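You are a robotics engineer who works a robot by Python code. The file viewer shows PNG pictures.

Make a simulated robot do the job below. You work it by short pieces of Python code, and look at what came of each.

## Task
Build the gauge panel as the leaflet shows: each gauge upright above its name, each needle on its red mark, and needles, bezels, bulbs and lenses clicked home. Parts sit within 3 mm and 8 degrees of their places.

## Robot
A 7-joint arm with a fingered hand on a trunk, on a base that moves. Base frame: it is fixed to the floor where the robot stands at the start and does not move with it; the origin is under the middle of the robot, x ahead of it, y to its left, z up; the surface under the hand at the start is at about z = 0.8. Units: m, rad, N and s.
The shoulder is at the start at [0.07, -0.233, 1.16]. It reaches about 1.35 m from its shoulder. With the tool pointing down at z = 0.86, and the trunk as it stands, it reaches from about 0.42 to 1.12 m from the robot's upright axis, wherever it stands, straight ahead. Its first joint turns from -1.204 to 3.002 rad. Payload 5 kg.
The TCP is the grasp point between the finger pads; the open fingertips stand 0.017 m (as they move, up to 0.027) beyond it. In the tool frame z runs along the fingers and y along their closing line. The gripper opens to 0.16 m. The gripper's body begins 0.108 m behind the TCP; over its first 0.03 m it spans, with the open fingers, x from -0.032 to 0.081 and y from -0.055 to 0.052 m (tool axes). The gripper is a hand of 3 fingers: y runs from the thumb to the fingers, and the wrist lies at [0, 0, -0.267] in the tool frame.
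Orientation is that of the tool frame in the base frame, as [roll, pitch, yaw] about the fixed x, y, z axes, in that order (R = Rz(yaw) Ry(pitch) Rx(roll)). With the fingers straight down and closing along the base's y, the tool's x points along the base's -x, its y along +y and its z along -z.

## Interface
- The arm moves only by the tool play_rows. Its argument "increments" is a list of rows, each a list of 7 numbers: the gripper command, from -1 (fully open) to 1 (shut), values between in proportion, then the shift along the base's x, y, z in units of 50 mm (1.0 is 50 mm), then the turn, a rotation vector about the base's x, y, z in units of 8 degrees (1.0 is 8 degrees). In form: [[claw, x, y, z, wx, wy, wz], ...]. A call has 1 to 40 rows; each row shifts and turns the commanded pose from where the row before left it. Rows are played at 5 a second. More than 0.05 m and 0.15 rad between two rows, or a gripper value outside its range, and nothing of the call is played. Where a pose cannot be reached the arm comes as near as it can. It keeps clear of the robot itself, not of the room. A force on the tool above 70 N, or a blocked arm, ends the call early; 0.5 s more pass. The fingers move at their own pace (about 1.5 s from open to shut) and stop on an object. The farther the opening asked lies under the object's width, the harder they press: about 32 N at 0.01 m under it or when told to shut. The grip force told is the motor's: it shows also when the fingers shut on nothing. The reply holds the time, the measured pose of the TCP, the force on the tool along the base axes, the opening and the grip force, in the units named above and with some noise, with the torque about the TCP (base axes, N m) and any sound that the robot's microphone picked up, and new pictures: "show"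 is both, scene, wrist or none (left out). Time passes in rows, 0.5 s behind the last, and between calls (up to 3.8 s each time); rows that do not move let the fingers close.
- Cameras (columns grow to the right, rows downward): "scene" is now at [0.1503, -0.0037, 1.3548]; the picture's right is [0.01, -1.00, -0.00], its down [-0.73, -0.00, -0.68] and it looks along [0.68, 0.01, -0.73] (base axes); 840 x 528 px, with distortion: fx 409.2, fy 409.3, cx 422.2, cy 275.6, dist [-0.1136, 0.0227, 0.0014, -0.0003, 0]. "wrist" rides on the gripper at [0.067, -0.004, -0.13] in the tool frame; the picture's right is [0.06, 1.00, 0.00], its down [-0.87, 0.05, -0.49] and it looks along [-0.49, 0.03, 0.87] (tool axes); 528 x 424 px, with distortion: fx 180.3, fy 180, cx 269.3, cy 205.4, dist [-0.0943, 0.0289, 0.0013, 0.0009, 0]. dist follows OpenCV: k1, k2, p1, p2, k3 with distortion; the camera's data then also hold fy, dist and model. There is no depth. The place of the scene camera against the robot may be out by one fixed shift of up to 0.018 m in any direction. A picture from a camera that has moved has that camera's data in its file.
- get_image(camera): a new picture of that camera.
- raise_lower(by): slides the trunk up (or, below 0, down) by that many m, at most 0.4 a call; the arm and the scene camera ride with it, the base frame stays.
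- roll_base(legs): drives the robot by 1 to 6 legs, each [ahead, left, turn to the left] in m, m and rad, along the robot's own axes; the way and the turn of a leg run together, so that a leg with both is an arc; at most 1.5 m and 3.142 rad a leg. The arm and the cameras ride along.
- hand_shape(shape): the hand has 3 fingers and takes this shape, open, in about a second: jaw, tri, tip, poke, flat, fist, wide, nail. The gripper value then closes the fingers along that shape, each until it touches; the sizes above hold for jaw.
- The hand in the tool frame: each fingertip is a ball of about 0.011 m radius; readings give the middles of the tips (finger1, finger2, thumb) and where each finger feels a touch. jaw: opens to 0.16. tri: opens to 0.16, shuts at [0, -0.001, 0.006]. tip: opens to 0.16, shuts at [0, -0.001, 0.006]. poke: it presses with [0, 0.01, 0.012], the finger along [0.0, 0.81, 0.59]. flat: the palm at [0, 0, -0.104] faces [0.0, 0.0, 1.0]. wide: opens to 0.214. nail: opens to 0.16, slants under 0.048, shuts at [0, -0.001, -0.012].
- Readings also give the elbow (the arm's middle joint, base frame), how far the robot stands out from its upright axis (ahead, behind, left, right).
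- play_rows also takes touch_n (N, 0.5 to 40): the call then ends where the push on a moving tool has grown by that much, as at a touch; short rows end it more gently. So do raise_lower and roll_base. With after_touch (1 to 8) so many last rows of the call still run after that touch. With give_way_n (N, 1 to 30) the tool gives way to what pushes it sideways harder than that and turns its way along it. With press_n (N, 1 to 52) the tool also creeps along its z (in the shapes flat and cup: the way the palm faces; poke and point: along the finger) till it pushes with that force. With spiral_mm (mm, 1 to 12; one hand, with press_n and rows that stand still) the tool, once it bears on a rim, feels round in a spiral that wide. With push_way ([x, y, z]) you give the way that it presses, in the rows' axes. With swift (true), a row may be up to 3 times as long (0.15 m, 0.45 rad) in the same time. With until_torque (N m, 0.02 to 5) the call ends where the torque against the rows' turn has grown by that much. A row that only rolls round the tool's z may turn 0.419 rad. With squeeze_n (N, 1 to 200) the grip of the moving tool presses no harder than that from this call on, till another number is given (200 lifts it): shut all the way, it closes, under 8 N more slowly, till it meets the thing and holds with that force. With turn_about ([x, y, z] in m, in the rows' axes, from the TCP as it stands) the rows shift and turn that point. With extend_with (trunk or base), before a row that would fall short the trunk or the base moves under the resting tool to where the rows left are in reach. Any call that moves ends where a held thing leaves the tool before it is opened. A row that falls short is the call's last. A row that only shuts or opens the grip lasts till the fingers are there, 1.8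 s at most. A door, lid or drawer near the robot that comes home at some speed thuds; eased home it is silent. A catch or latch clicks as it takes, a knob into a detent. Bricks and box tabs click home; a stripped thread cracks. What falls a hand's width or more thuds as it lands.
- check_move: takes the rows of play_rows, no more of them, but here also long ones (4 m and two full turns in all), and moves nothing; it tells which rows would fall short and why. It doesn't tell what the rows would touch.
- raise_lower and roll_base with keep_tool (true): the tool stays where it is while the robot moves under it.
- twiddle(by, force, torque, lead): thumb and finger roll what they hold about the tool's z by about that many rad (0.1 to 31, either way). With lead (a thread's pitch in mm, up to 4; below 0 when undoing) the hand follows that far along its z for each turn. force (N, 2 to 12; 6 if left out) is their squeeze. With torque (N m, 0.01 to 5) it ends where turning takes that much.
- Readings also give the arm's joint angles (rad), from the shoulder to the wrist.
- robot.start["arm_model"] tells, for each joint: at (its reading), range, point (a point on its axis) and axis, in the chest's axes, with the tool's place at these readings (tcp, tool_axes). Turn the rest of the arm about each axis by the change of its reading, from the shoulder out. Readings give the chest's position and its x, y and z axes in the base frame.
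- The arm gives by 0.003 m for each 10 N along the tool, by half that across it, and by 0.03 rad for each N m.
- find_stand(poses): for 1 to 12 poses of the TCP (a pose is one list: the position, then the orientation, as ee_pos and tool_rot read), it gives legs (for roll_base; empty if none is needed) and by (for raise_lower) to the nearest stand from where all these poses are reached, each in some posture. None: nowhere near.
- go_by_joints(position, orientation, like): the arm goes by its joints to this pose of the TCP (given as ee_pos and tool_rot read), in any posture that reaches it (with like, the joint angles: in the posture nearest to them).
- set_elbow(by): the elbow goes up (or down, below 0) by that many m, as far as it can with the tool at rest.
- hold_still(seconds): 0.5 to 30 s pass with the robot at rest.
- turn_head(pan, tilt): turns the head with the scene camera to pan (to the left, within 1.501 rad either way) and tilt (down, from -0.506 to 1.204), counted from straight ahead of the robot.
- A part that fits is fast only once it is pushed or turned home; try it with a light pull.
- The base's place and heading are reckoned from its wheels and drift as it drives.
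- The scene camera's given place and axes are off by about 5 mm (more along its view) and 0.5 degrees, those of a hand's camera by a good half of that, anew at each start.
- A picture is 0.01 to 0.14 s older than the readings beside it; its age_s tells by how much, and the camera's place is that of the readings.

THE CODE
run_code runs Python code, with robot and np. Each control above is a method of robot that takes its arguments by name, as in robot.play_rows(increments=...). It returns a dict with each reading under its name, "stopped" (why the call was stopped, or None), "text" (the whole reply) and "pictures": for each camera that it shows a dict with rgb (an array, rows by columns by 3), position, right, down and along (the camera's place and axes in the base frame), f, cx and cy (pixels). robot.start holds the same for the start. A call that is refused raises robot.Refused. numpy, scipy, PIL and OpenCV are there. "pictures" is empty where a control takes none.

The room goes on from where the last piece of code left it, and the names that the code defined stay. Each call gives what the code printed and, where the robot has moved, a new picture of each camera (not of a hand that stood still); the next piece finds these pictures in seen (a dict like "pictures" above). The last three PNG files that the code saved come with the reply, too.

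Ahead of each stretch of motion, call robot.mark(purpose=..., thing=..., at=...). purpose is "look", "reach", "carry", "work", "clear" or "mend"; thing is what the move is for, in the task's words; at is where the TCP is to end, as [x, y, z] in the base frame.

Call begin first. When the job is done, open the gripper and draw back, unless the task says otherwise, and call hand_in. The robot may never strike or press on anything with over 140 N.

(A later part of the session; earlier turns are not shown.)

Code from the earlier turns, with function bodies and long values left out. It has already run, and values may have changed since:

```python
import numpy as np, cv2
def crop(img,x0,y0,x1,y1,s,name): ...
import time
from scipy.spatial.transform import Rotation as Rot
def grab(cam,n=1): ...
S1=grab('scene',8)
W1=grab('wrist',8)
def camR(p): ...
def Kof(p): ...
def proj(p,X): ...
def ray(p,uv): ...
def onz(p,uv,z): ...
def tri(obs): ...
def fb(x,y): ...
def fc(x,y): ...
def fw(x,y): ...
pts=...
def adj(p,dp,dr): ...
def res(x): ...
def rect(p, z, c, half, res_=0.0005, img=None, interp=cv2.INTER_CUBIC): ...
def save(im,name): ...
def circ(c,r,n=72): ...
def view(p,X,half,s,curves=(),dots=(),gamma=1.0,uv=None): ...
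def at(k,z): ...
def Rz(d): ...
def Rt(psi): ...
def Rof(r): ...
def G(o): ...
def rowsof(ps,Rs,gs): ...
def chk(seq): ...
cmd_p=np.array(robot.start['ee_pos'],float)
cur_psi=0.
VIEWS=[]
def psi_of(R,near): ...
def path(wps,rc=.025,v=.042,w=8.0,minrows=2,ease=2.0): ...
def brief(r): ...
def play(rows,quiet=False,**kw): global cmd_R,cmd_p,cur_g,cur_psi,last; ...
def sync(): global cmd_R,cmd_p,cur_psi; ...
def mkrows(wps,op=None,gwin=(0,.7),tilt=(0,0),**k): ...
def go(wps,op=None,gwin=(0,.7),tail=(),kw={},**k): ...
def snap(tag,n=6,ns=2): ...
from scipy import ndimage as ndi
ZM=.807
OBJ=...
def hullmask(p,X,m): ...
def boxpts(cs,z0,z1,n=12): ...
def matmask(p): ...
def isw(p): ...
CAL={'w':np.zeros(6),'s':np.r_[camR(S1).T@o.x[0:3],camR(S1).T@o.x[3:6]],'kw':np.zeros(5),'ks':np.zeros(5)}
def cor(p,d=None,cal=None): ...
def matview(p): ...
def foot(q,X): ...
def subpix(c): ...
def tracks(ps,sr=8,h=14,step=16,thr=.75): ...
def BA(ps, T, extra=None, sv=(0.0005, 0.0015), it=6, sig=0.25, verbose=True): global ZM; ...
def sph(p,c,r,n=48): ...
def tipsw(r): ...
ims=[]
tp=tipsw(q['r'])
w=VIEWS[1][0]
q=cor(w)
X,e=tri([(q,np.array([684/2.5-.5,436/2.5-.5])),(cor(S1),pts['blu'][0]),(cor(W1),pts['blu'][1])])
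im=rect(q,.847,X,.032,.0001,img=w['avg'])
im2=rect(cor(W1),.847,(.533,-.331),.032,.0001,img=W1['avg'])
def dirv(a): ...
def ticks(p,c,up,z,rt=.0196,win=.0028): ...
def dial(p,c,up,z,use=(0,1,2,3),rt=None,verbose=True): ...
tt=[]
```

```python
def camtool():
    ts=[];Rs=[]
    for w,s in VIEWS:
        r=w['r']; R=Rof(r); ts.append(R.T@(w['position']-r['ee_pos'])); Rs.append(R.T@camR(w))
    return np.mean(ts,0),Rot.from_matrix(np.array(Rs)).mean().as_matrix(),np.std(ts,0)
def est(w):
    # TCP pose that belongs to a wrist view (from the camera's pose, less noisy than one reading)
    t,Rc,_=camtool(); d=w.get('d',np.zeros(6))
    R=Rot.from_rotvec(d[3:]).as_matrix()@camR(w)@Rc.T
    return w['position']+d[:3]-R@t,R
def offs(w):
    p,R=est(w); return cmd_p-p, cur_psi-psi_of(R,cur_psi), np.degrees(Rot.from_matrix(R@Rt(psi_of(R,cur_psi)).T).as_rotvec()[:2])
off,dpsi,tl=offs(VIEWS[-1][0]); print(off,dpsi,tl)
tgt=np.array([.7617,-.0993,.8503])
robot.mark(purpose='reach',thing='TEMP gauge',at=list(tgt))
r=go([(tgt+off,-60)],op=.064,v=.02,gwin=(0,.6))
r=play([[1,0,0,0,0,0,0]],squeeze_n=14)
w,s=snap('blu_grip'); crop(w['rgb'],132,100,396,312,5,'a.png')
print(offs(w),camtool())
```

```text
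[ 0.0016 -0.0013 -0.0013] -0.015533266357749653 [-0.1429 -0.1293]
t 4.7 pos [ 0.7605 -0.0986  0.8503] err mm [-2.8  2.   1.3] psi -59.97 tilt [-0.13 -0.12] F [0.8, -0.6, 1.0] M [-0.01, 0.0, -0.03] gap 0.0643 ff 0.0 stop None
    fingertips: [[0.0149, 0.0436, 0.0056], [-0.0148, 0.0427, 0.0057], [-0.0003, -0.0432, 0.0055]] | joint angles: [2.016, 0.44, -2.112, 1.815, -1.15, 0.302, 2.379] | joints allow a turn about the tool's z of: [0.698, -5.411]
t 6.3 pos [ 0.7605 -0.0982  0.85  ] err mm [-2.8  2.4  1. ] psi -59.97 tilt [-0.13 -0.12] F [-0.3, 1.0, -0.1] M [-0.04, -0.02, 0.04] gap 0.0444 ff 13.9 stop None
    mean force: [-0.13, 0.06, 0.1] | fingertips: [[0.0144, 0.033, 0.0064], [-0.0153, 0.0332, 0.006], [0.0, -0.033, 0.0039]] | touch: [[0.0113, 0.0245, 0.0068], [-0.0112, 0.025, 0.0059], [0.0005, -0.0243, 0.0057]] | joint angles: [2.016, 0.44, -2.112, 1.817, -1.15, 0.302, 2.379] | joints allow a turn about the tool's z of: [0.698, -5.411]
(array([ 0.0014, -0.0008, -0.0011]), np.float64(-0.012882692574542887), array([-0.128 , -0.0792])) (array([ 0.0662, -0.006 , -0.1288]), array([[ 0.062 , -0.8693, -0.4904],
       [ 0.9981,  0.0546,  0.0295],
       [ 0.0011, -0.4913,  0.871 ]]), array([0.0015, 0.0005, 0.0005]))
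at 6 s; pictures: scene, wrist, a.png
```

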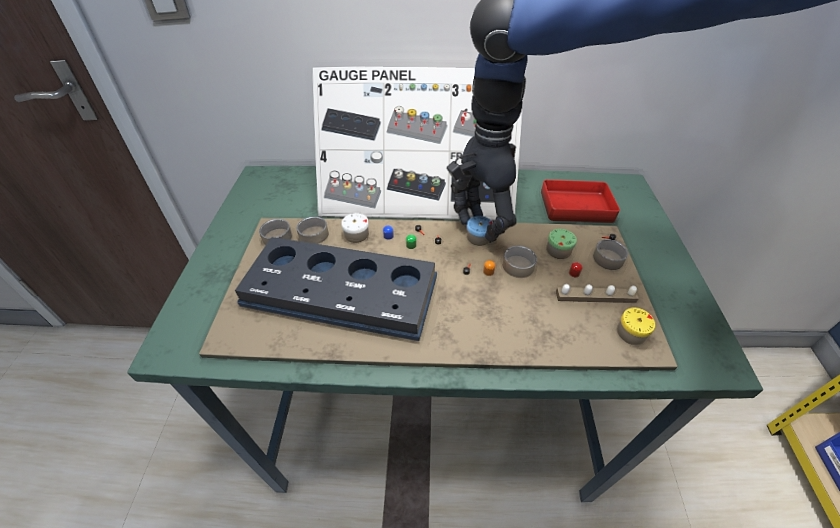

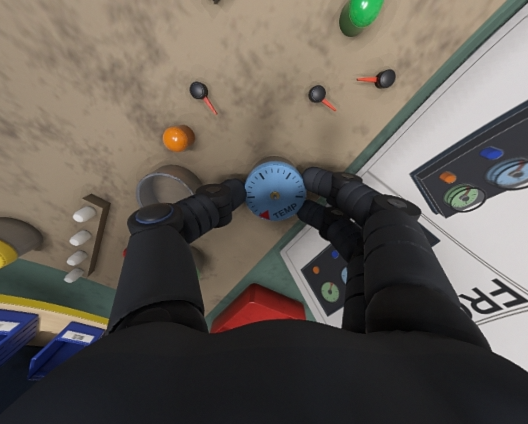

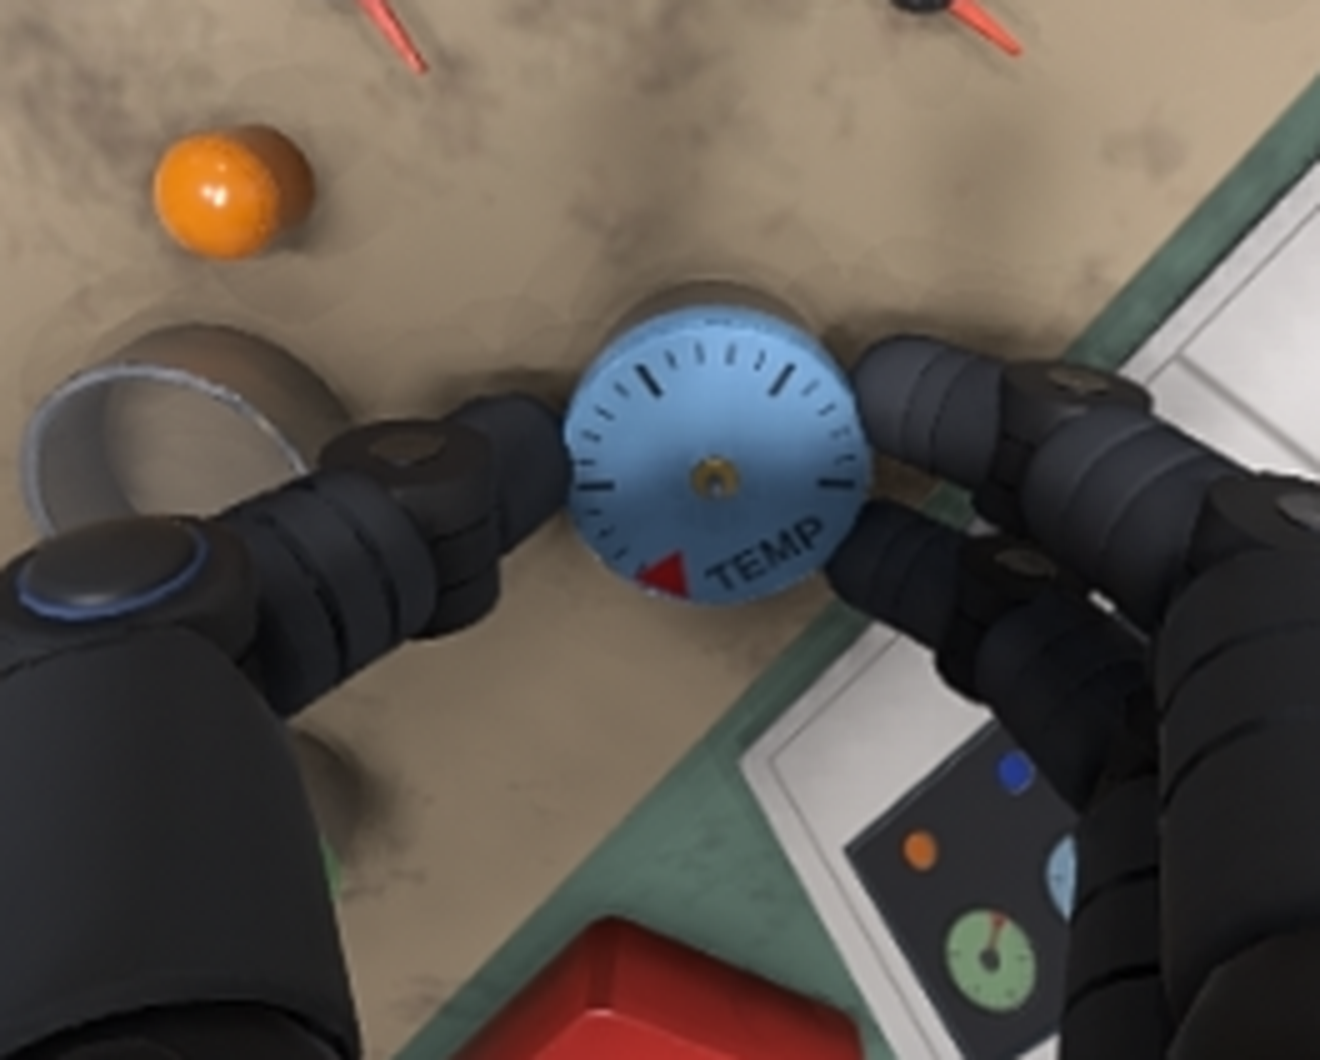

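```python
import warnings; warnings.filterwarnings('ignore')
def rebuild(sr=(5,3),scenes=(0,),**k):
    ps=[v[0] for v in VIEWS if not v[0].get('skip')]+[VIEWS[i][1] for i in scenes]
    for s_ in sr:
        T=tracks(ps,sr=s_); BA(ps,T,verbose=(s_==sr[-1]),sig=.1,**k)
rebuild()
w=VIEWS[-1][0]
for w_,s_ in VIEWS:
    r=w_['r']; R=Rof(r); print(R.T@(w_['position']-r['ee_pos']), R.T@(cor(w_)['position']-r['ee_pos']))
c,up,r_,t=dial(w,np.array([.7617,-.0993]),156,.848)
dial(VIEWS[1][0],np.array([.7617,-.0993]),156,.848)
q=cor(w); 
save(view(q,c,45,12,[circ(c,.026),circ(c-[0,0,.012],.026),circ(c-[0,0,.036],.0235)],dots=[c,c+[0,0,.008]]+[t[k][0] for k in range(5)],gamma=.8),'a.png')
print(est(w))
```

```text
CAL {'w': array([-0.003 ,  0.0007,  0.0004, -0.0014,  0.0029,  0.0005]), 's': array([-0.0137, -0.0018,  0.0022, -0.0022,  0.004 , -0.0023]), 'kw': array([-0.1478, -0.4367, -0.4456, -0.0005, -0.0432]), 'ks': array([-0.1236, -0.339 , -0.1181, -0.0002,  0.0283])} ZM 0.8102002727719042 sd w [0.001  0.0016 0.0026 0.0015 0.0023 0.0037] sd ZM 0.0030127494447752916
start True [ 0.06 -0.03  0.12 -0.68 -0.17 -1.11] 226 0.016 0.00
blu_hover True [ 0.4  -0.54 -0.49  0.47 -0.5   0.84] 171 0.015 0.00
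blu_grip True [-0.47  0.54  0.37  0.05 -0.28  0.36] 103 0.015 0.00
start False [ 0.    0.02 -0.   -0.13  0.06 -0.03] 216 0.016 0.00
[ 0.0674 -0.0058 -0.1281] [ 0.0664 -0.0087 -0.1282]
[ 0.0671 -0.0068 -0.1294] [ 0.0654 -0.0096 -0.129 ]
[ 0.0641 -0.0055 -0.1289] [ 0.0638 -0.0086 -0.1293]
dial [ 0.7599 -0.1005  0.848 ] up 153.6 r 0.02175 res mm 2.74 mark -74.7 (rel 131.7) r 0.0192
dial [ 0.7613 -0.0991  0.848 ] up 155.7 r 0.01980 res mm 0.18 mark -78.9 (rel 125.4) r 0.0207
(array([ 0.7615, -0.0992,  0.8504]), array([[-0.5005,  0.8657,  0.0017],
       [ 0.8657,  0.5005, -0.0022],
       [-0.0027,  0.0003, -1.    ]]))
at 6 s; pictures: a.png
```

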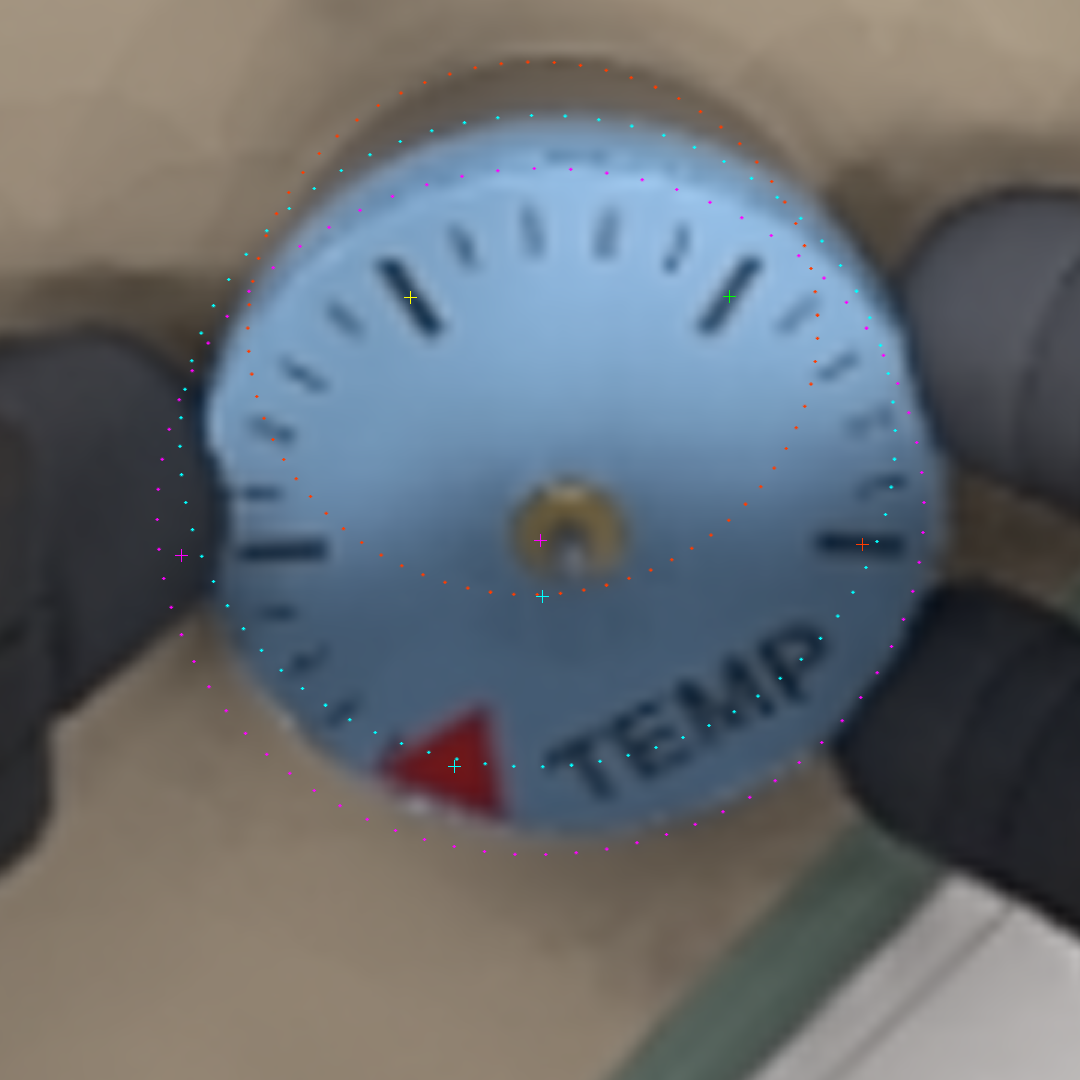

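```python
from scipy.special import erf
from scipy.optimize import minimize
def samp(img,uv): return ndi.map_coordinates(img,[uv[...,1],uv[...,0]],order=3,prefilter=False,mode='nearest')
def logimg(p):
    if 'L' not in p: p['L']=ndi.spline_filter(np.log(p['avg'].mean(2)+3.),3)
    return p['L']
_rr,_th=np.meshgrid(np.arange(.0148,.0237,.0004),np.radians(np.arange(-137,108,1.)),indexing='ij')
def dialtpl(sg):
    T=np.zeros_like(_rr); box=lambda x,a,b:.5*(erf((x-a)/sg/1.414)-erf((x-b)/sg/1.414))
    for k in range(20):
        a=np.radians(-125+12.5*k); ra=_rr*np.cos(_th-a); ta=_rr*np.sin(_th-a)
        T+=box(ra,.0168,.0229)*box(ta,-.0007,.0007) if k%5==0 else box(ra,.0196,.0229)*box(ta,-.00033,.00033)
    return -T
def hpf(A): return A-ndi.gaussian_filter1d(A,7,axis=1,mode='nearest')
def dialfit(p,c,up,free=(0,1,3),search=0,verbose=True):
    q=cor(p); L=logimg(p); c=np.array(c,float)
    T=hpf(dialtpl(.00055*foot(q,c))); T/=np.linalg.norm(T)
    loc=np.stack([_rr*np.cos(_th),_rr*np.sin(_th),0*_rr],-1).reshape(-1,3)
    def sc(x):
        R=Rot.from_rotvec(np.radians([x[4],x[5],0])).as_matrix()@Rz(up+x[3])
        A=hpf(samp(L,proj(q,c+x[:3]*1e-3+loc@R.T)).reshape(_rr.shape)); A=np.clip(A,-.6,.3)
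        return -(A*T).sum()/np.linalg.norm(A)
    x=np.zeros(6)
    if search:
        x=min([np.array([a,b,0,t,0,0.]) for a in np.arange(-search,search+.1,1) for b in np.arange(-search,search+.1,1) for t in (-4,-2,0,2,4)],key=sc)
    fr=list(free)
    def f(y): z=x.copy(); z[fr]=y; return sc(z)
    o=minimize(f,x[fr],method='BFGS',options={'gtol':1e-5}); x[fr]=o.x
    if verbose: print('dialfit',c+x[:3]*1e-3,'up %.2f'%(up+x[3]),'tilt',x[4:].round(1),'score %.2f'%-o.fun)
    return c+x[:3]*1e-3,up+x[3],x[4:],-o.fun
dialfit(VIEWS[1][0],[.7613,-.0991,.8467],156,search=1)
dialfit(VIEWS[1][0],[.7613,-.0991,.8467],156,free=(0,1,2,3))
c,up,_,_=dialfit(w,[.7613,-.0991,.8467],156,search=2)
dialfit(w,c,up,free=range(6))
dpsi=(-12.1-up)%360; print(dpsi)
robot.mark(purpose='carry',thing='TEMP gauge',at=[.635,.113,.857])
r=go([((cmd_p[0],cmd_p[1],.875),cur_psi),((.745,-.07,.925),cur_psi+30),((.640,.105,.925),cur_psi+dpsi-12),((.635,.113,.906),cur_psi+dpsi)],rc=.03,w=8.2)
OBJ.pop('blu')
w,s=snap('blu_over'); crop(w['rgb'],0,0,528,424,2.5,'a.png')
```

```text
dialfit [ 0.7617 -0.0994  0.8467] up 155.72 tilt [0. 0.] score 0.92
dialfit [ 0.7615 -0.0991  0.848 ] up 155.72 tilt [0. 0.] score 0.93
dialfit [ 0.7616 -0.0992  0.8467] up 155.77 tilt [0. 0.] score 0.95
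dialfit [ 0.7617 -0.0993  0.8464] up 155.88 tilt [ 0.1 -0.3] score 0.95
192.1335182561957
t 12.6 pos [0.6331 0.1149 0.9083] err mm [-1.9  1.9  2.3] psi 131.99 tilt [0.44 0.28] F [0.2, 1.2, -1.7] M [-0.04, 0.01, -0.02] gap 0.0442 ff 13.8 stop None
    fingertips: [[0.0152, 0.0306, 0.0056], [-0.0156, 0.0315, 0.0063], [0.0, -0.033, 0.0039]] | touch: [[0.0109, 0.0244, 0.0053], [-0.0106, 0.026, 0.006], [0.0016, -0.024, 0.0046]] | joint angles: [2.288, 0.052, -2.206, 1.951, -0.773, 0.471, -0.445] | joints allow a turn about the tool's z of: [3.491, -2.618]
at 13 s; pictures: scene, wrist, a.png
```

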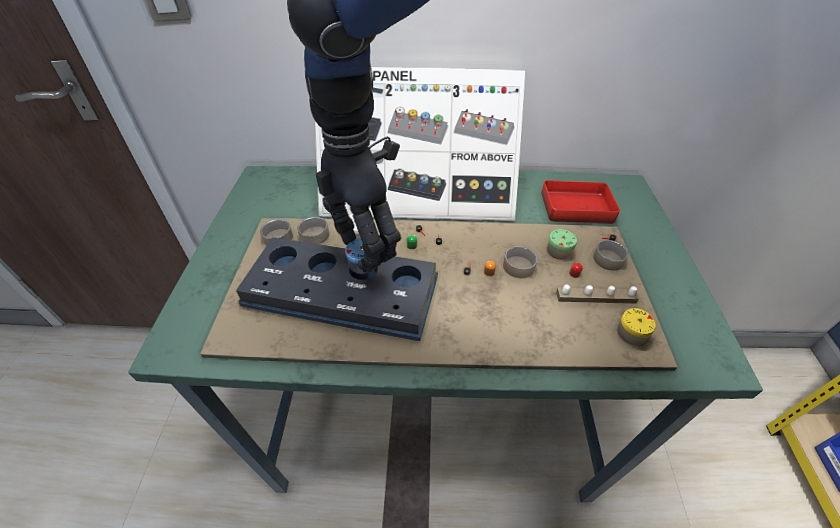

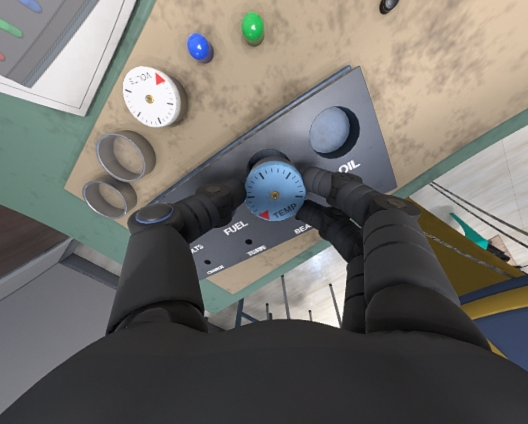

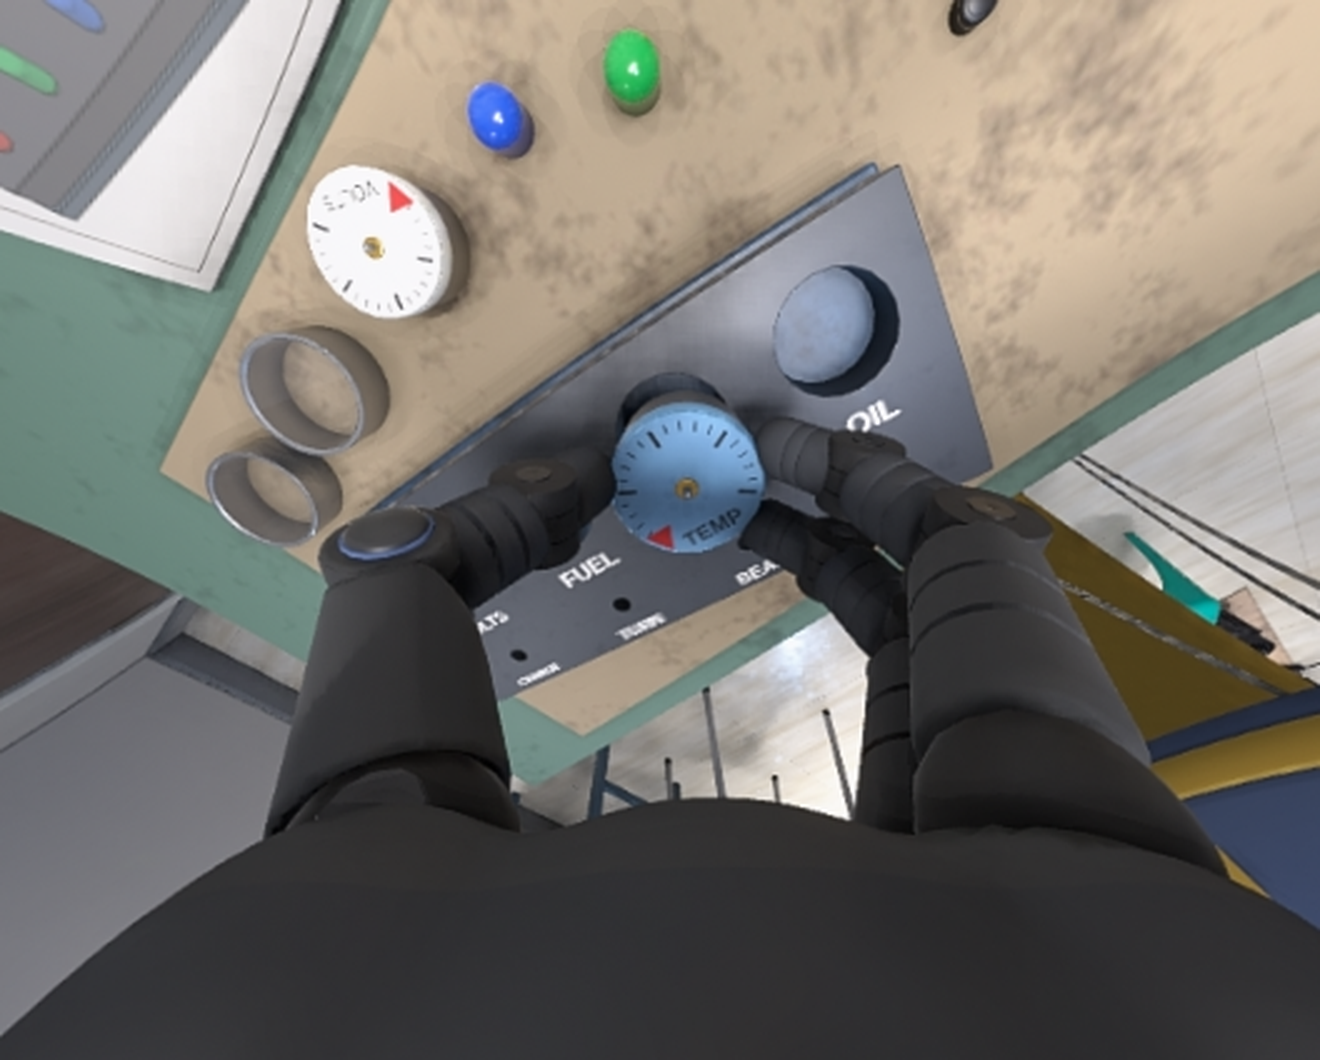

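```python
PM={'x':np.array([.6428,.1500,np.radians(-12.1),.8520,.0755,.0665,.0245])}
def ppos(kind,i,x=None,dz=0):
    x=PM['x'] if x is None else x; u=np.array([np.cos(x[2]),np.sin(x[2]),0]); l=np.array([-u[1],u[0],0])
    return np.array([x[0],x[1],x[3]+dz])+l*(1.5-i)*x[4]-(u*x[5] if kind=='h' else 0)
def spl3(p):
    if 'S3' not in p: p['S3']=[ndi.spline_filter(p['avg'][...,k].astype(float),3) for k in range(3)]
    return p['S3']
def samp3(p,uv): return np.stack([samp(s_,uv) for s_ in spl3(p)],-1)
def blob(p,X,r=.0065,sign=-1):
    q=cor(p); x=np.array(X,float)
    for it in range(4):
        im=rect(q,x[2],x,.009,.0002,img=p['avg']).mean(2); n=im.shape[0]; g=-(np.arange(n)-(n-1)/2)*.0002
        dx,dy=np.meshgrid(g,g,indexing='ij'); d=np.hypot(dx,dy); ring=(d>r)&(d<r+.0018)
        A=np.c_[np.ones(ring.sum()),dx[ring],dy[ring]]; k=np.linalg.lstsq(A,im[ring],rcond=None)[0]; bg=k[0]+k[1]*dx+k[2]*dy
        v=sign*(im-bg)/bg; mx=np.percentile(v[d<r],90); wt=np.clip(v-.3*mx,0,.4*mx)*(d<r)
        if wt.sum()<=0: return None
        x=x+np.array([(wt*dx).sum(),(wt*dy).sum(),0])/wt.sum()
    return x,proj(q,x)[0],mx,np.std(im[ring]-bg[ring])/k[0],np.sqrt((v[d<r]>.5*mx).sum()/np.pi)*.0002
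def rim(p,c,r,angs,win=.002,thr=8):
    q=cor(p); out=[]; t=np.linspace(-win,win,41)
    for a in angs:
        X=c+np.outer(r+t,dirv(a)); uv=proj(q,X)
        if (uv<3).any() or (uv>np.array(p['rgb'].shape[1::-1])-4).any(): continue
        I=np.mean([samp3(p,proj(q,c+np.outer(r+t,dirv(a+da)))) for da in (-2,0,2)],0)
        g=np.linalg.norm(np.gradient(I,axis=0),axis=1)/np.linalg.norm(np.gradient(uv,axis=0),axis=1); k=g.argmax()
        if 2<k<38 and g[k]>thr:
            wt=np.clip(g-.7*g[k],0,None)*(np.abs(np.arange(41)-k)<10); out.append((a,(wt[:,None]*uv).sum(0)/wt.sum(),g[k],(wt*t).sum()/wt.sum()))
    return out
def panelmeas(p,hs=(),Gs={},win=.002):
    m=[]
    for i in hs:
        b=blob(p,ppos('h',i))
        if b and b[2]>.35 and b[3]<.12: m.append(('h',i,b[1]))
    for i,angs in Gs.items():
        for a,uv,g,t in rim(p,ppos('G',i),PM['x'][6],angs,win): m.append(('G',i,uv))
    p['pm']=m; return m
def pf(p,q,x,zm):
    m=p.get('pm',[]); r=[]
    for kind,i,uv in [k for k in m if k[0]=='h']: r+=list((proj(q,ppos('h',i,x))[0]-uv)/.12)
    Gm=[k for k in m if k[0]=='G']
    if Gm:
        X=np.atleast_2d(onz(q,np.array([k[2] for k in Gm]),x[3])); C=np.array([ppos('G',k[1],x) for k in Gm])
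        r+=list((np.linalg.norm(X-C,axis=1)-x[6])/(.0002 if isw(p) and q['position'][2]<1.15 else .0007))
    return np.array(r)
PM['f']=pf
# pixel centres sit half a pixel off: fold that into the camera model
_cor0=cor
def cor(p,d=None,cal=None):
    q=_cor0(p,d,cal); q['cx']-=.5; q['cy']-=.5; return q
CAL['kw'][1:3]+=.44; CAL['ks'][1:3]+=.3
rebuild(sr=(8,4))
full=np.arange(0,360,8)
w=VIEWS[3][0]
for it in range(2):
    panelmeas(S1,range(4),{i:full for i in range(4)},.003); panelmeas(W1,range(4),{i:full for i in range(4)},.003)
    panelmeas(w,(0,1),{3:full,2:np.arange(-95,10,6)})
    rebuild(sr=(3,),extra=PM)
def showpm(p,z=None):
    q=cor(p); c=(ppos('G',1.5)+ppos('h',1.5))/2; rs=.0003; H=(.10,.18); im=np.clip(255*(rect(q,PM['x'][3],c,H,rs,img=p['avg']).clip(0,255)/255)**.7,0,255).astype(np.uint8).copy()
    px=lambda X:(int(round((c[1]+H[1]-X[1])/rs*4)),int(round((c[0]+H[0]-X[0])/rs*4)))
    for i in range(4):
        cv2.circle(im,px(ppos('G',i)),int(PM['x'][6]/rs*4),(255,0,255),1,cv2.LINE_AA,2); cv2.circle(im,px(ppos('h',i)),int(.004/rs*4),(255,0,255),1,cv2.LINE_AA,2)
    for k in p.get('pm',[]): cv2.circle(im,px(onz(q,k[2],PM['x'][3])),6,(0,255,0),-1,cv2.LINE_AA,2)
    return im
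save(np.vstack([showpm(w),showpm(S1)]),'a.png')
```

```text
CAL {'w': array([-0.0033,  0.0003,  0.0002, -0.0008,  0.0037, -0.0007]), 's': array([-0.0129, -0.0016,  0.0017, -0.0014,  0.002 , -0.0034]), 'kw': array([-0.1609,  0.1238, -0.0813, -0.    , -0.046 ]), 'ks': array([-0.2794, -0.2268, -0.0789,  0.0006,  0.0615])} ZM 0.8102247171622138 sd w [0.0003 0.0015 0.0025 0.0012 0.0016 0.0027] sd ZM 0.0029808158166322006
start True [-0.05  0.03  0.09  0.03 -0.36 -0.85] 242 0.019 0.00
blu_hover True [ 0.44 -0.59 -0.46  0.48 -0.31  0.83] 174 0.015 0.00
blu_grip True [-0.44  0.5   0.42  0.03 -0.07  0.31] 102 0.016 0.00
blu_over True [ 0.06  0.04 -0.05  0.2  -0.3  -0.07] 95 0.015 0.00
start False [ 0.    0.02 -0.   -0.11  0.04  0.03] 216 0.018 0.00
CAL {'w': array([-0.0034,  0.0006,  0.0003, -0.0006,  0.0034, -0.0001]), 's': array([-0.0131, -0.0016,  0.0026, -0.0009,  0.0022, -0.003 ]), 'kw': array([-0.1438,  0.1027,  0.1028,  0.    , -0.1296]), 'ks': array([-0.3378, -0.2895, -0.1676,  0.0008,  0.18  ])} ZM 0.8103766038744582 sd w [0.0003 0.0015 0.0025 0.0011 0.0016 0.0026] sd ZM 0.002978559226815242
extra [ 0.643   0.151  -0.2113  0.8516  0.0758  0.0678  0.0249] [0.0006 0.0005 0.003  0.003  0.0002 0.0002 0.0001]
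start True [ 0.03  0.04 -0.03  0.19 -0.84 -0.88] 246 0.019 0.45
blu_hover True [ 0.42 -0.62 -0.41  0.5  -0.35  0.67] 175 0.016 0.00
blu_grip True [-0.49  0.56  0.47 -0.14 -0.09  0.18] 102 0.016 0.00
blu_over True [ 0.04  0.01 -0.03 -0.2  -0.84  0.19] 97 0.017 0.92
start False [ 0.01  0.02 -0.   -0.1   0.03  0.02] 217 0.018 0.32
CAL {'w': array([-0.0034,  0.0005,  0.0003, -0.0006,  0.0034, -0.0001]), 's': array([-0.0131, -0.0016,  0.0025, -0.0009,  0.0022, -0.003 ]), 'kw': array([-0.15  ,  0.1047,  0.0768,  0.    , -0.1217]), 'ks': array([-0.3482, -0.2871, -0.1895,  0.0007,  0.1848])} ZM 0.8103751731427505 sd w [0.0003 0.0015 0.0025 0.0011 0.0016 0.0026] sd ZM 0.0029786780965193947
extra [ 0.643   0.151  -0.2114  0.8516  0.0758  0.0678  0.0249] [0.0006 0.0005 0.003  0.003  0.0002 0.0002 0.0001]
start True [ 0.03  0.04 -0.03  0.17 -0.75 -0.87] 245 0.019 0.41
blu_hover True [ 0.42 -0.62 -0.4   0.47 -0.35  0.68] 174 0.016 0.00
blu_grip True [-0.49  0.55  0.47 -0.13 -0.08  0.18] 102 0.016 0.00
blu_over True [ 0.04  0.   -0.04 -0.17 -0.76  0.17] 96 0.016 0.85
start False [ 0.01  0.02 -0.   -0.1   0.03  0.02] 217 0.019 0.29
at 13 s; pictures: a.png
```

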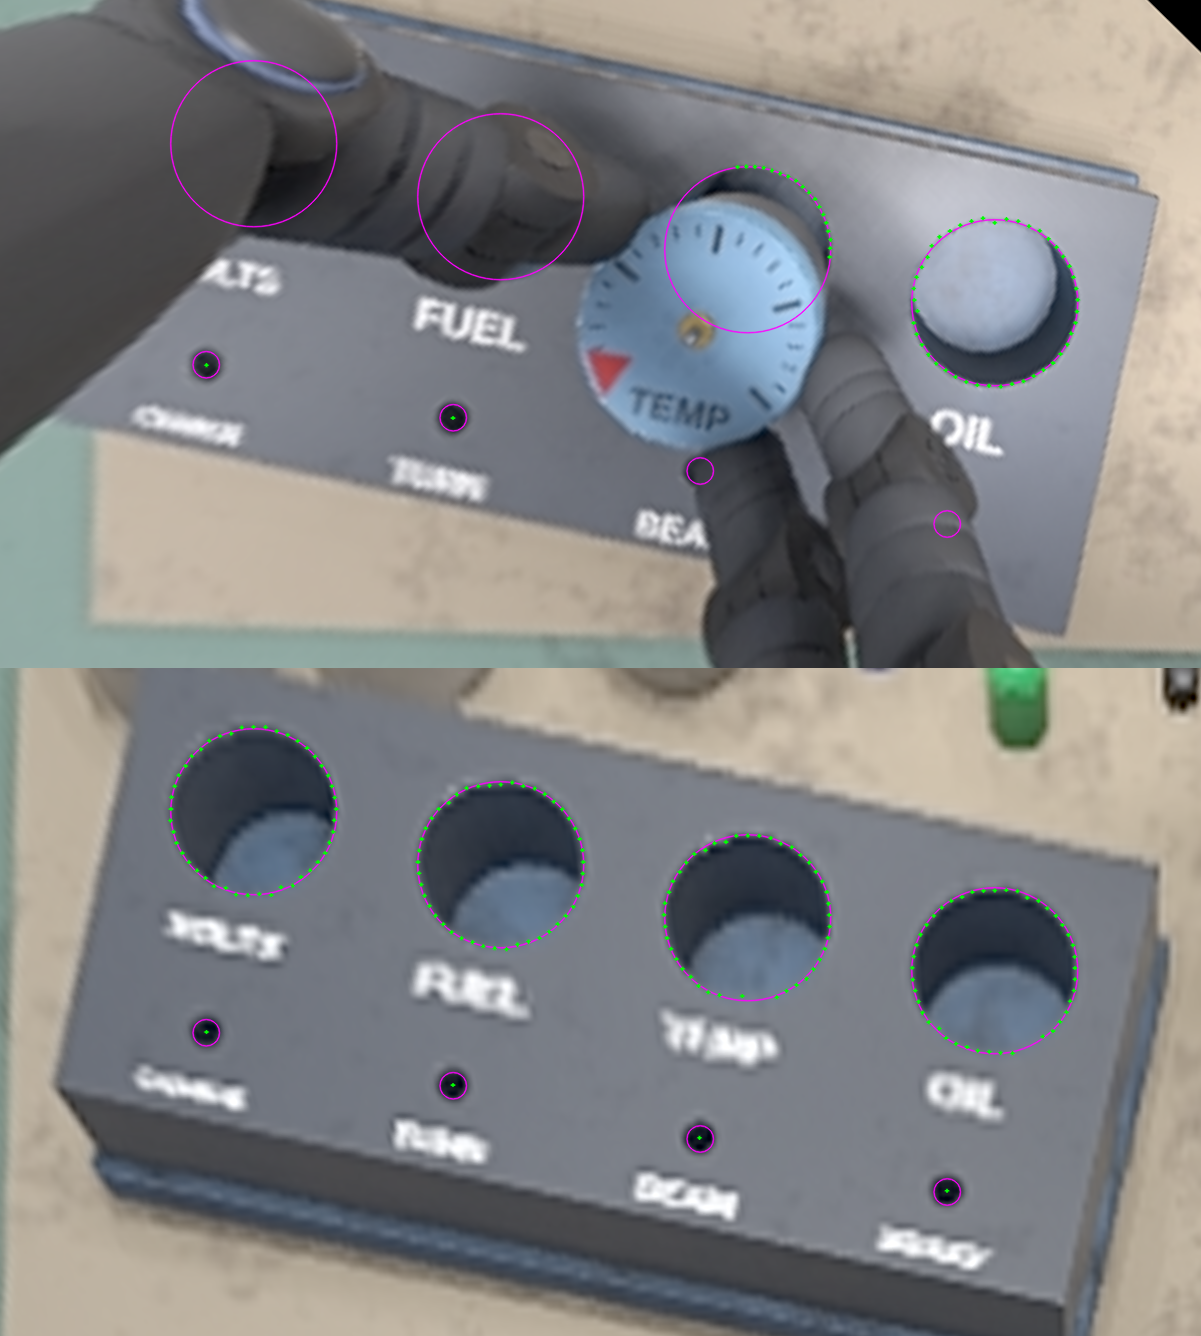

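```python
wg=VIEWS[2][0]; wo=VIEWS[3][0]
# face height from hover + grip + start views
for z in (.846,.8465,.847,.8475):
    print(z,[ (dialfit(p,[.7616,-.0992,z],155.8,verbose=False)[0][:2]*1e3).round(2) for p in (VIEWS[1][0],wg,W1)])
def carry_pose(w0,w1,X):
    a,b=cor(w0),cor(w1); M=camR(b)@camR(a).T
    return b['position']+M@(np.array(X)-a['position']),M
c0,up0,_,_=dialfit(wg,[.7616,-.0992,.8467],155.8)
c1,M=carry_pose(wg,wo,c0); up1=up0+np.degrees(np.arctan2(M[1,0],M[0,0])); print(c1,up1,M[:,2])
c2,up2,tl2,_=dialfit(wo,c1,up1,free=range(6))
c2b,up2,tl2b,_=dialfit(wo,c1,up1,free=(0,1,3,4,5))
print('hole',ppos('G',2),np.degrees(PM['x'][2]),'est',est(wo)[0],offs(wo))
q=cor(wg); 
save(view(q,c0,45,12,[circ(c0,.026),circ(c0-[0,0,.012],.026),circ(c0-[0,0,.0363],.024)],dots=[c0,c0+[0,0,.008]],gamma=.7),'a.png')
```

```text
0.846 [array([761.42, -99.6 ]), array([761.37, -99.46]), array([761.96, -99.16])]
0.8465 [array([761.32, -99.46]), array([761.22, -99.26]), array([761.79, -99.19])]
0.847 [array([761.21, -99.32]), array([761.07, -99.07]), array([761.62, -99.22])]
0.8475 [array([761.1 , -99.17]), array([760.93, -98.88]), array([761.45, -99.24])]
dialfit [ 0.7612 -0.0992  0.8467] up 155.81 tilt [0. 0.] score 0.95
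[0.6309 0.1118 0.9044] -12.251268097195151 [ 0.0032 -0.0039  1.    ]
dialfit [0.6309 0.1119 0.9039] up -12.17 tilt [0.2 0.8] score 0.94
dialfit [0.6311 0.1117 0.9044] up -12.11 tilt [0.  0.8] score 0.94
hole [0.635  0.114  0.8516] -12.11311022579096 est [0.6313 0.1125 0.9083] (array([ 0.0037,  0.0005, -0.0023]), np.float64(0.16010259855792697), array([0.3635, 0.2792]))
at 13 s; pictures: a.png
```

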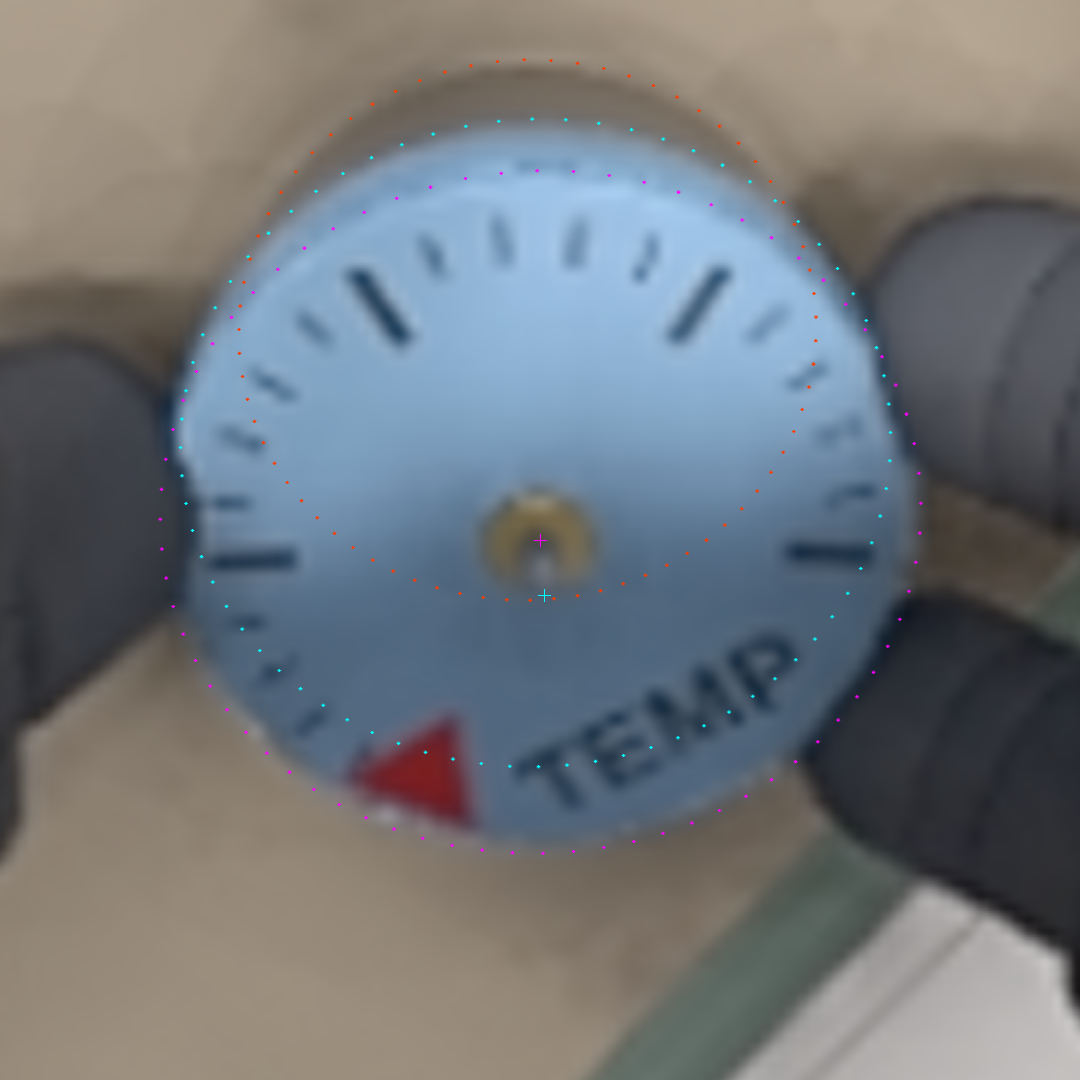

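```python
p0=cmd_p.copy(); d=np.array([.0042,.0022,0])
robot.mark(purpose='carry',thing='TEMP gauge',at=[.635,.114,.868])
r=go([(p0+d+[0,0,-.010],cur_psi),(p0+d+[0,0,-.042],cur_psi)],v=.005,rc=.004,ease=1,kw=dict(touch_n=3))
w,s=snap('blu_in'); crop(w['rgb'],132,100,396,312,5,'a.png')
print(r['text']); print(est(w)[0],offs(w))
```

```text
t 15.1 pos [0.6359 0.1157 0.8717] err mm [-3.3  0.5  7.7] psi 131.87 tilt [0.36 0.37] F [0.2, -0.4, 0.2] M [-0.01, 0.01, 0.01] gap 0.044 ff 14.3 stop stopped in row 10: the force on the tool changed by as much as was asked; the commanded pose now lies on the row's line, as far along as the tool got
    fingertips: [[0.0152, 0.0306, 0.0056], [-0.0156, 0.0315, 0.0063], [0.0001, -0.0328, 0.0047]] | touch: [[0.0129, 0.0258, 0.0084], [-0.0105, 0.0249, 0.006], [0.0012, -0.024, 0.0054]] | joint angles: [2.243, 0.03, -2.234, 1.941, -0.756, 0.424, -0.443] | joints allow a turn about the tool's z of: [3.491, -2.618] | stopped in row 10: the force on the tool changed by as much as was asked; the commanded pose now lies on the row's line, as far along as the tool got
time: 15.1
ee_pos: [0.6359, 0.1157, 0.8717]
tool_rot: [3.141, 0.009, -0.84]
wrist_force: [0.2, -0.4, 0.2]
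moment: [-0.01, 0.01, 0.01]
finger_gap: 0.044
finger_force: 14.3
shape: jaw
fingertips: [[0.0152, 0.0306, 0.0056], [-0.0156, 0.0315, 0.0063], [0.0001, -0.0328, 0.0047]]
touch: [[0.0129, 0.0258, 0.0084], [-0.0105, 0.0249, 0.006], [0.0012, -0.024, 0.0054]]
joint angles: [2.243, 0.03, -2.234, 1.941, -0.756, 0.424, -0.443]
elbow: [0.5278, -0.2212, 1.4937]
joints allow a turn about the tool's z of: [3.491, -2.618]
trunk travel left (down, up): [-0.551, 0.389]
robot x, y, heading: [0.0019, -0.0008, -0.002]
stands out: [0.709, 0.28, 0.28, 0.322]
chest position: [0.0055, -0.0003, 1.1597]
chest axes: [[1.0, 0.0, -0.0043], [0.0, 1.0, 0.0014], [0.0043, -0.0014, 1.0]]
head pan, tilt: [0.007, 0.815]
stopped in row 10: the force on the tool changed by as much as was asked; the commanded pose now lies on the row's line, as far along as the tool got
[0.6357 0.1152 0.8729] (array([ 0.0035,  0.    , -0.0089]), np.float64(0.2077233489764012), array([0.4036, 0.3794]))
at 15 s; pictures: scene, wrist, a.png
```

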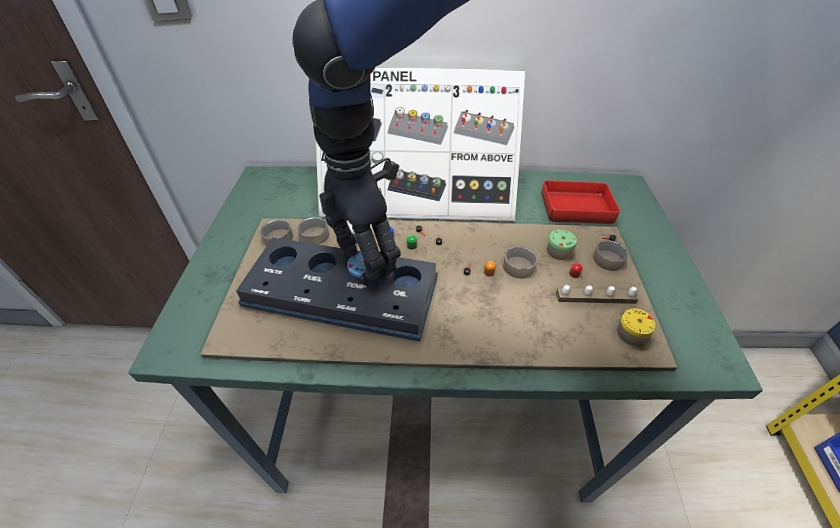

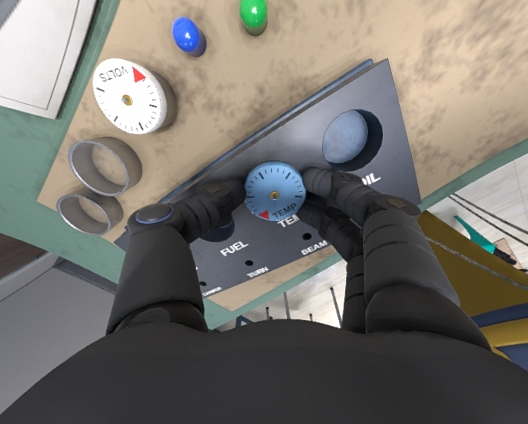

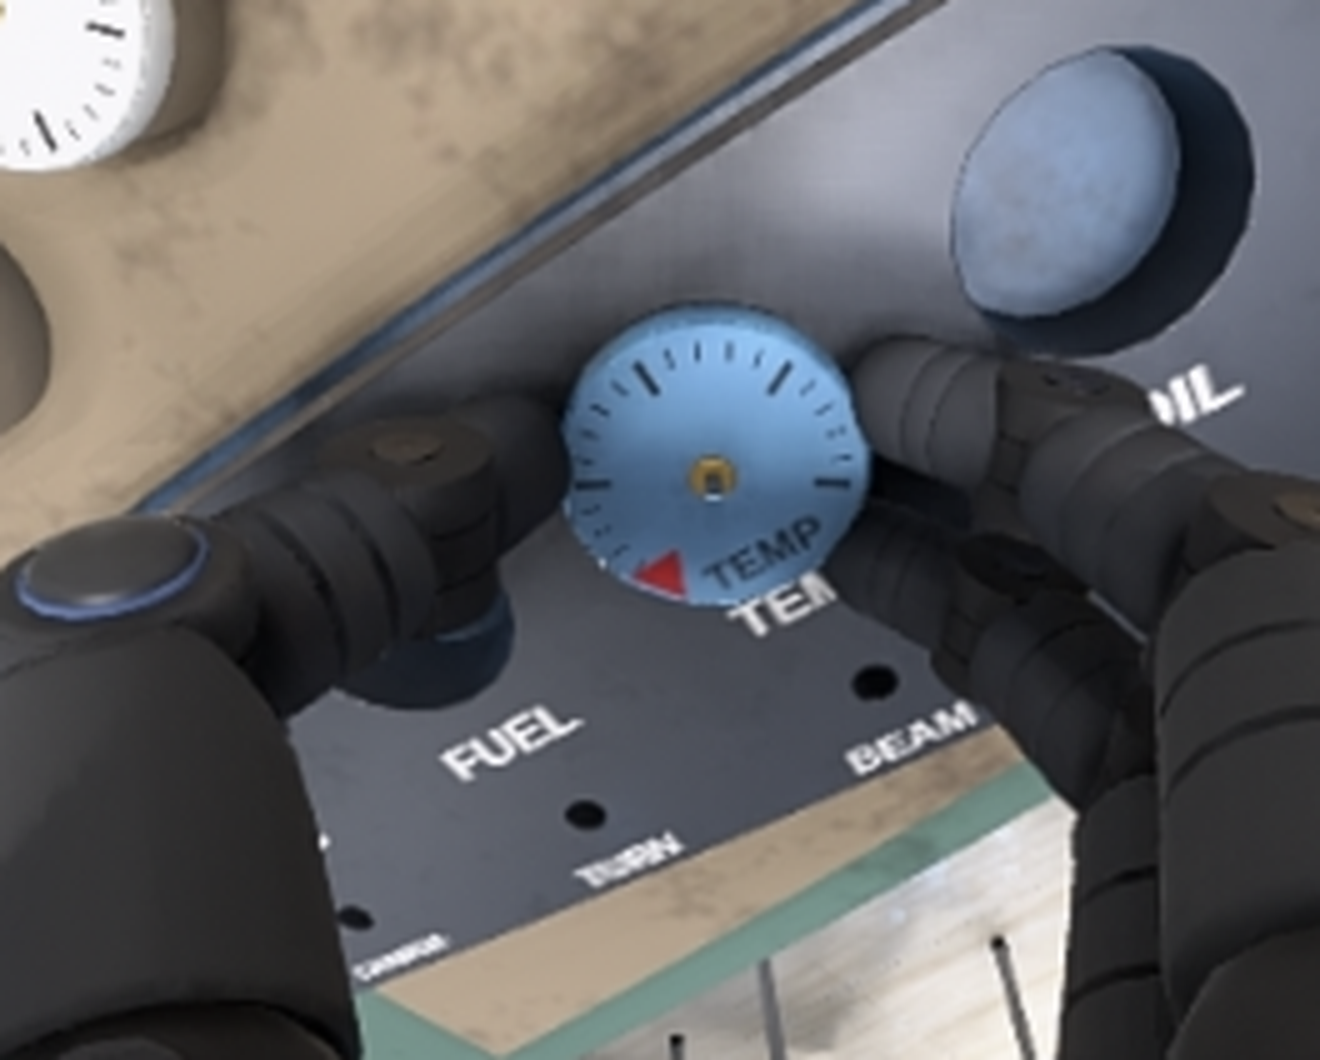

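```python
w=VIEWS[-1][0]
t0=time.time(); rebuild(sr=(5,),extra=PM)
panelmeas(w,(0,1,2),{3:full}); rebuild(sr=(3,),extra=PM); print(time.time()-t0)
c0,up0,_,_=dialfit(wg,[.7616,-.0992,ZM+.0363],155.8)
c1,M=carry_pose(wg,w,c0); print(c1)
c2,up2,tl2,_=dialfit(w,c1,-12,free=range(6)); print(ppos('G',2),est(w)[0])
q=cor(w); g=ppos('G',2)
save(view(q,c2,45,12,[circ(c2,.0255),circ(c2-[0,0,.012],.0255),circ(g,.025)],gamma=.7),'a.png')
s=VIEWS[-1][1]; q=cor(s)
save(view(q,c2,30,16,[circ(c2,.0255),circ(c2-[0,0,.012],.0255),circ(g,.025)],gamma=.6),'b.png')
```

```text
CAL {'w': array([-0.0031,  0.0005,  0.0002, -0.0003,  0.0034,  0.0004]), 's': array([-0.0136, -0.0018,  0.0027, -0.0009,  0.0022, -0.0026]), 'kw': array([-0.1186,  0.1563,  0.0767,  0.    , -0.0961]), 'ks': array([-0.338 , -0.4579, -0.1864,  0.0008,  0.1651])} ZM 0.8105126286400796 sd w [0.0003 0.0015 0.0025 0.001  0.0015 0.0025] sd ZM 0.002966397191819195
extra [ 0.6433  0.1512 -0.2119  0.8517  0.0758  0.0678  0.0249] [0.0005 0.0004 0.0029 0.003  0.0002 0.0002 0.0001]
start True [ 0.09  0.05  0.    0.17 -1.37 -0.94] 247 0.019 0.40
blu_hover True [ 0.4  -0.57 -0.37  0.01 -0.38  0.68] 179 0.016 0.00
blu_grip True [-0.53  0.53  0.57 -0.39 -0.19  0.08] 104 0.015 0.00
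blu_over True [ 0.35  0.28  0.12  0.7  -0.92  0.17] 108 0.020 0.84
blu_in True [-0.32 -0.31 -0.32 -2.04 -0.55  0.14] 79 0.015 0.00
start False [ 0.01  0.02 -0.   -0.09  0.03  0.01] 217 0.018 0.29
CAL {'w': array([-0.0031,  0.0004,  0.0002, -0.0001,  0.0034,  0.0004]), 's': array([-0.0136, -0.002 ,  0.0029, -0.001 ,  0.0021, -0.0026]), 'kw': array([-0.1438,  0.1336,  0.0056,  0.0001, -0.0769]), 'ks': array([-0.3942, -0.5435, -0.1934,  0.0007,  0.1443])} ZM 0.8106263024679704 sd w [0.0003 0.0015 0.0025 0.001  0.0015 0.0025] sd ZM 0.002966303002459753
extra [ 0.6433  0.1512 -0.212   0.8519  0.0758  0.0678  0.0249] [0.0005 0.0004 0.0029 0.003  0.0002 0.0002 0.0001]
start True [ 0.06  0.03 -0.08  0.13 -1.41 -0.94] 244 0.019 0.42
blu_hover True [ 0.41 -0.6  -0.32 -0.   -0.37  0.59] 175 0.017 0.00
blu_grip True [-0.51  0.56  0.59 -0.69 -0.16  0.11] 103 0.018 0.00
blu_over True [ 0.34  0.26  0.13  0.65 -0.95  0.23] 107 0.018 0.86
blu_in True [-0.32 -0.27 -0.32 -2.38 -0.54  0.13] 73 0.019 0.80
start False [ 0.01  0.02 -0.   -0.09  0.03  0.01] 215 0.018 0.30
13.345727682113647
dialfit [ 0.7613 -0.099   0.8469] up 155.77 tilt [0. 0.] score 0.95
[0.635  0.1134 0.869 ]
dialfit [0.6352 0.1137 0.8685] up -12.48 tilt [0.1 0.7] score 0.94
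[0.6353 0.1141 0.8519] [0.6355 0.1146 0.8725]
at 15 s; pictures: a.png, b.png
```

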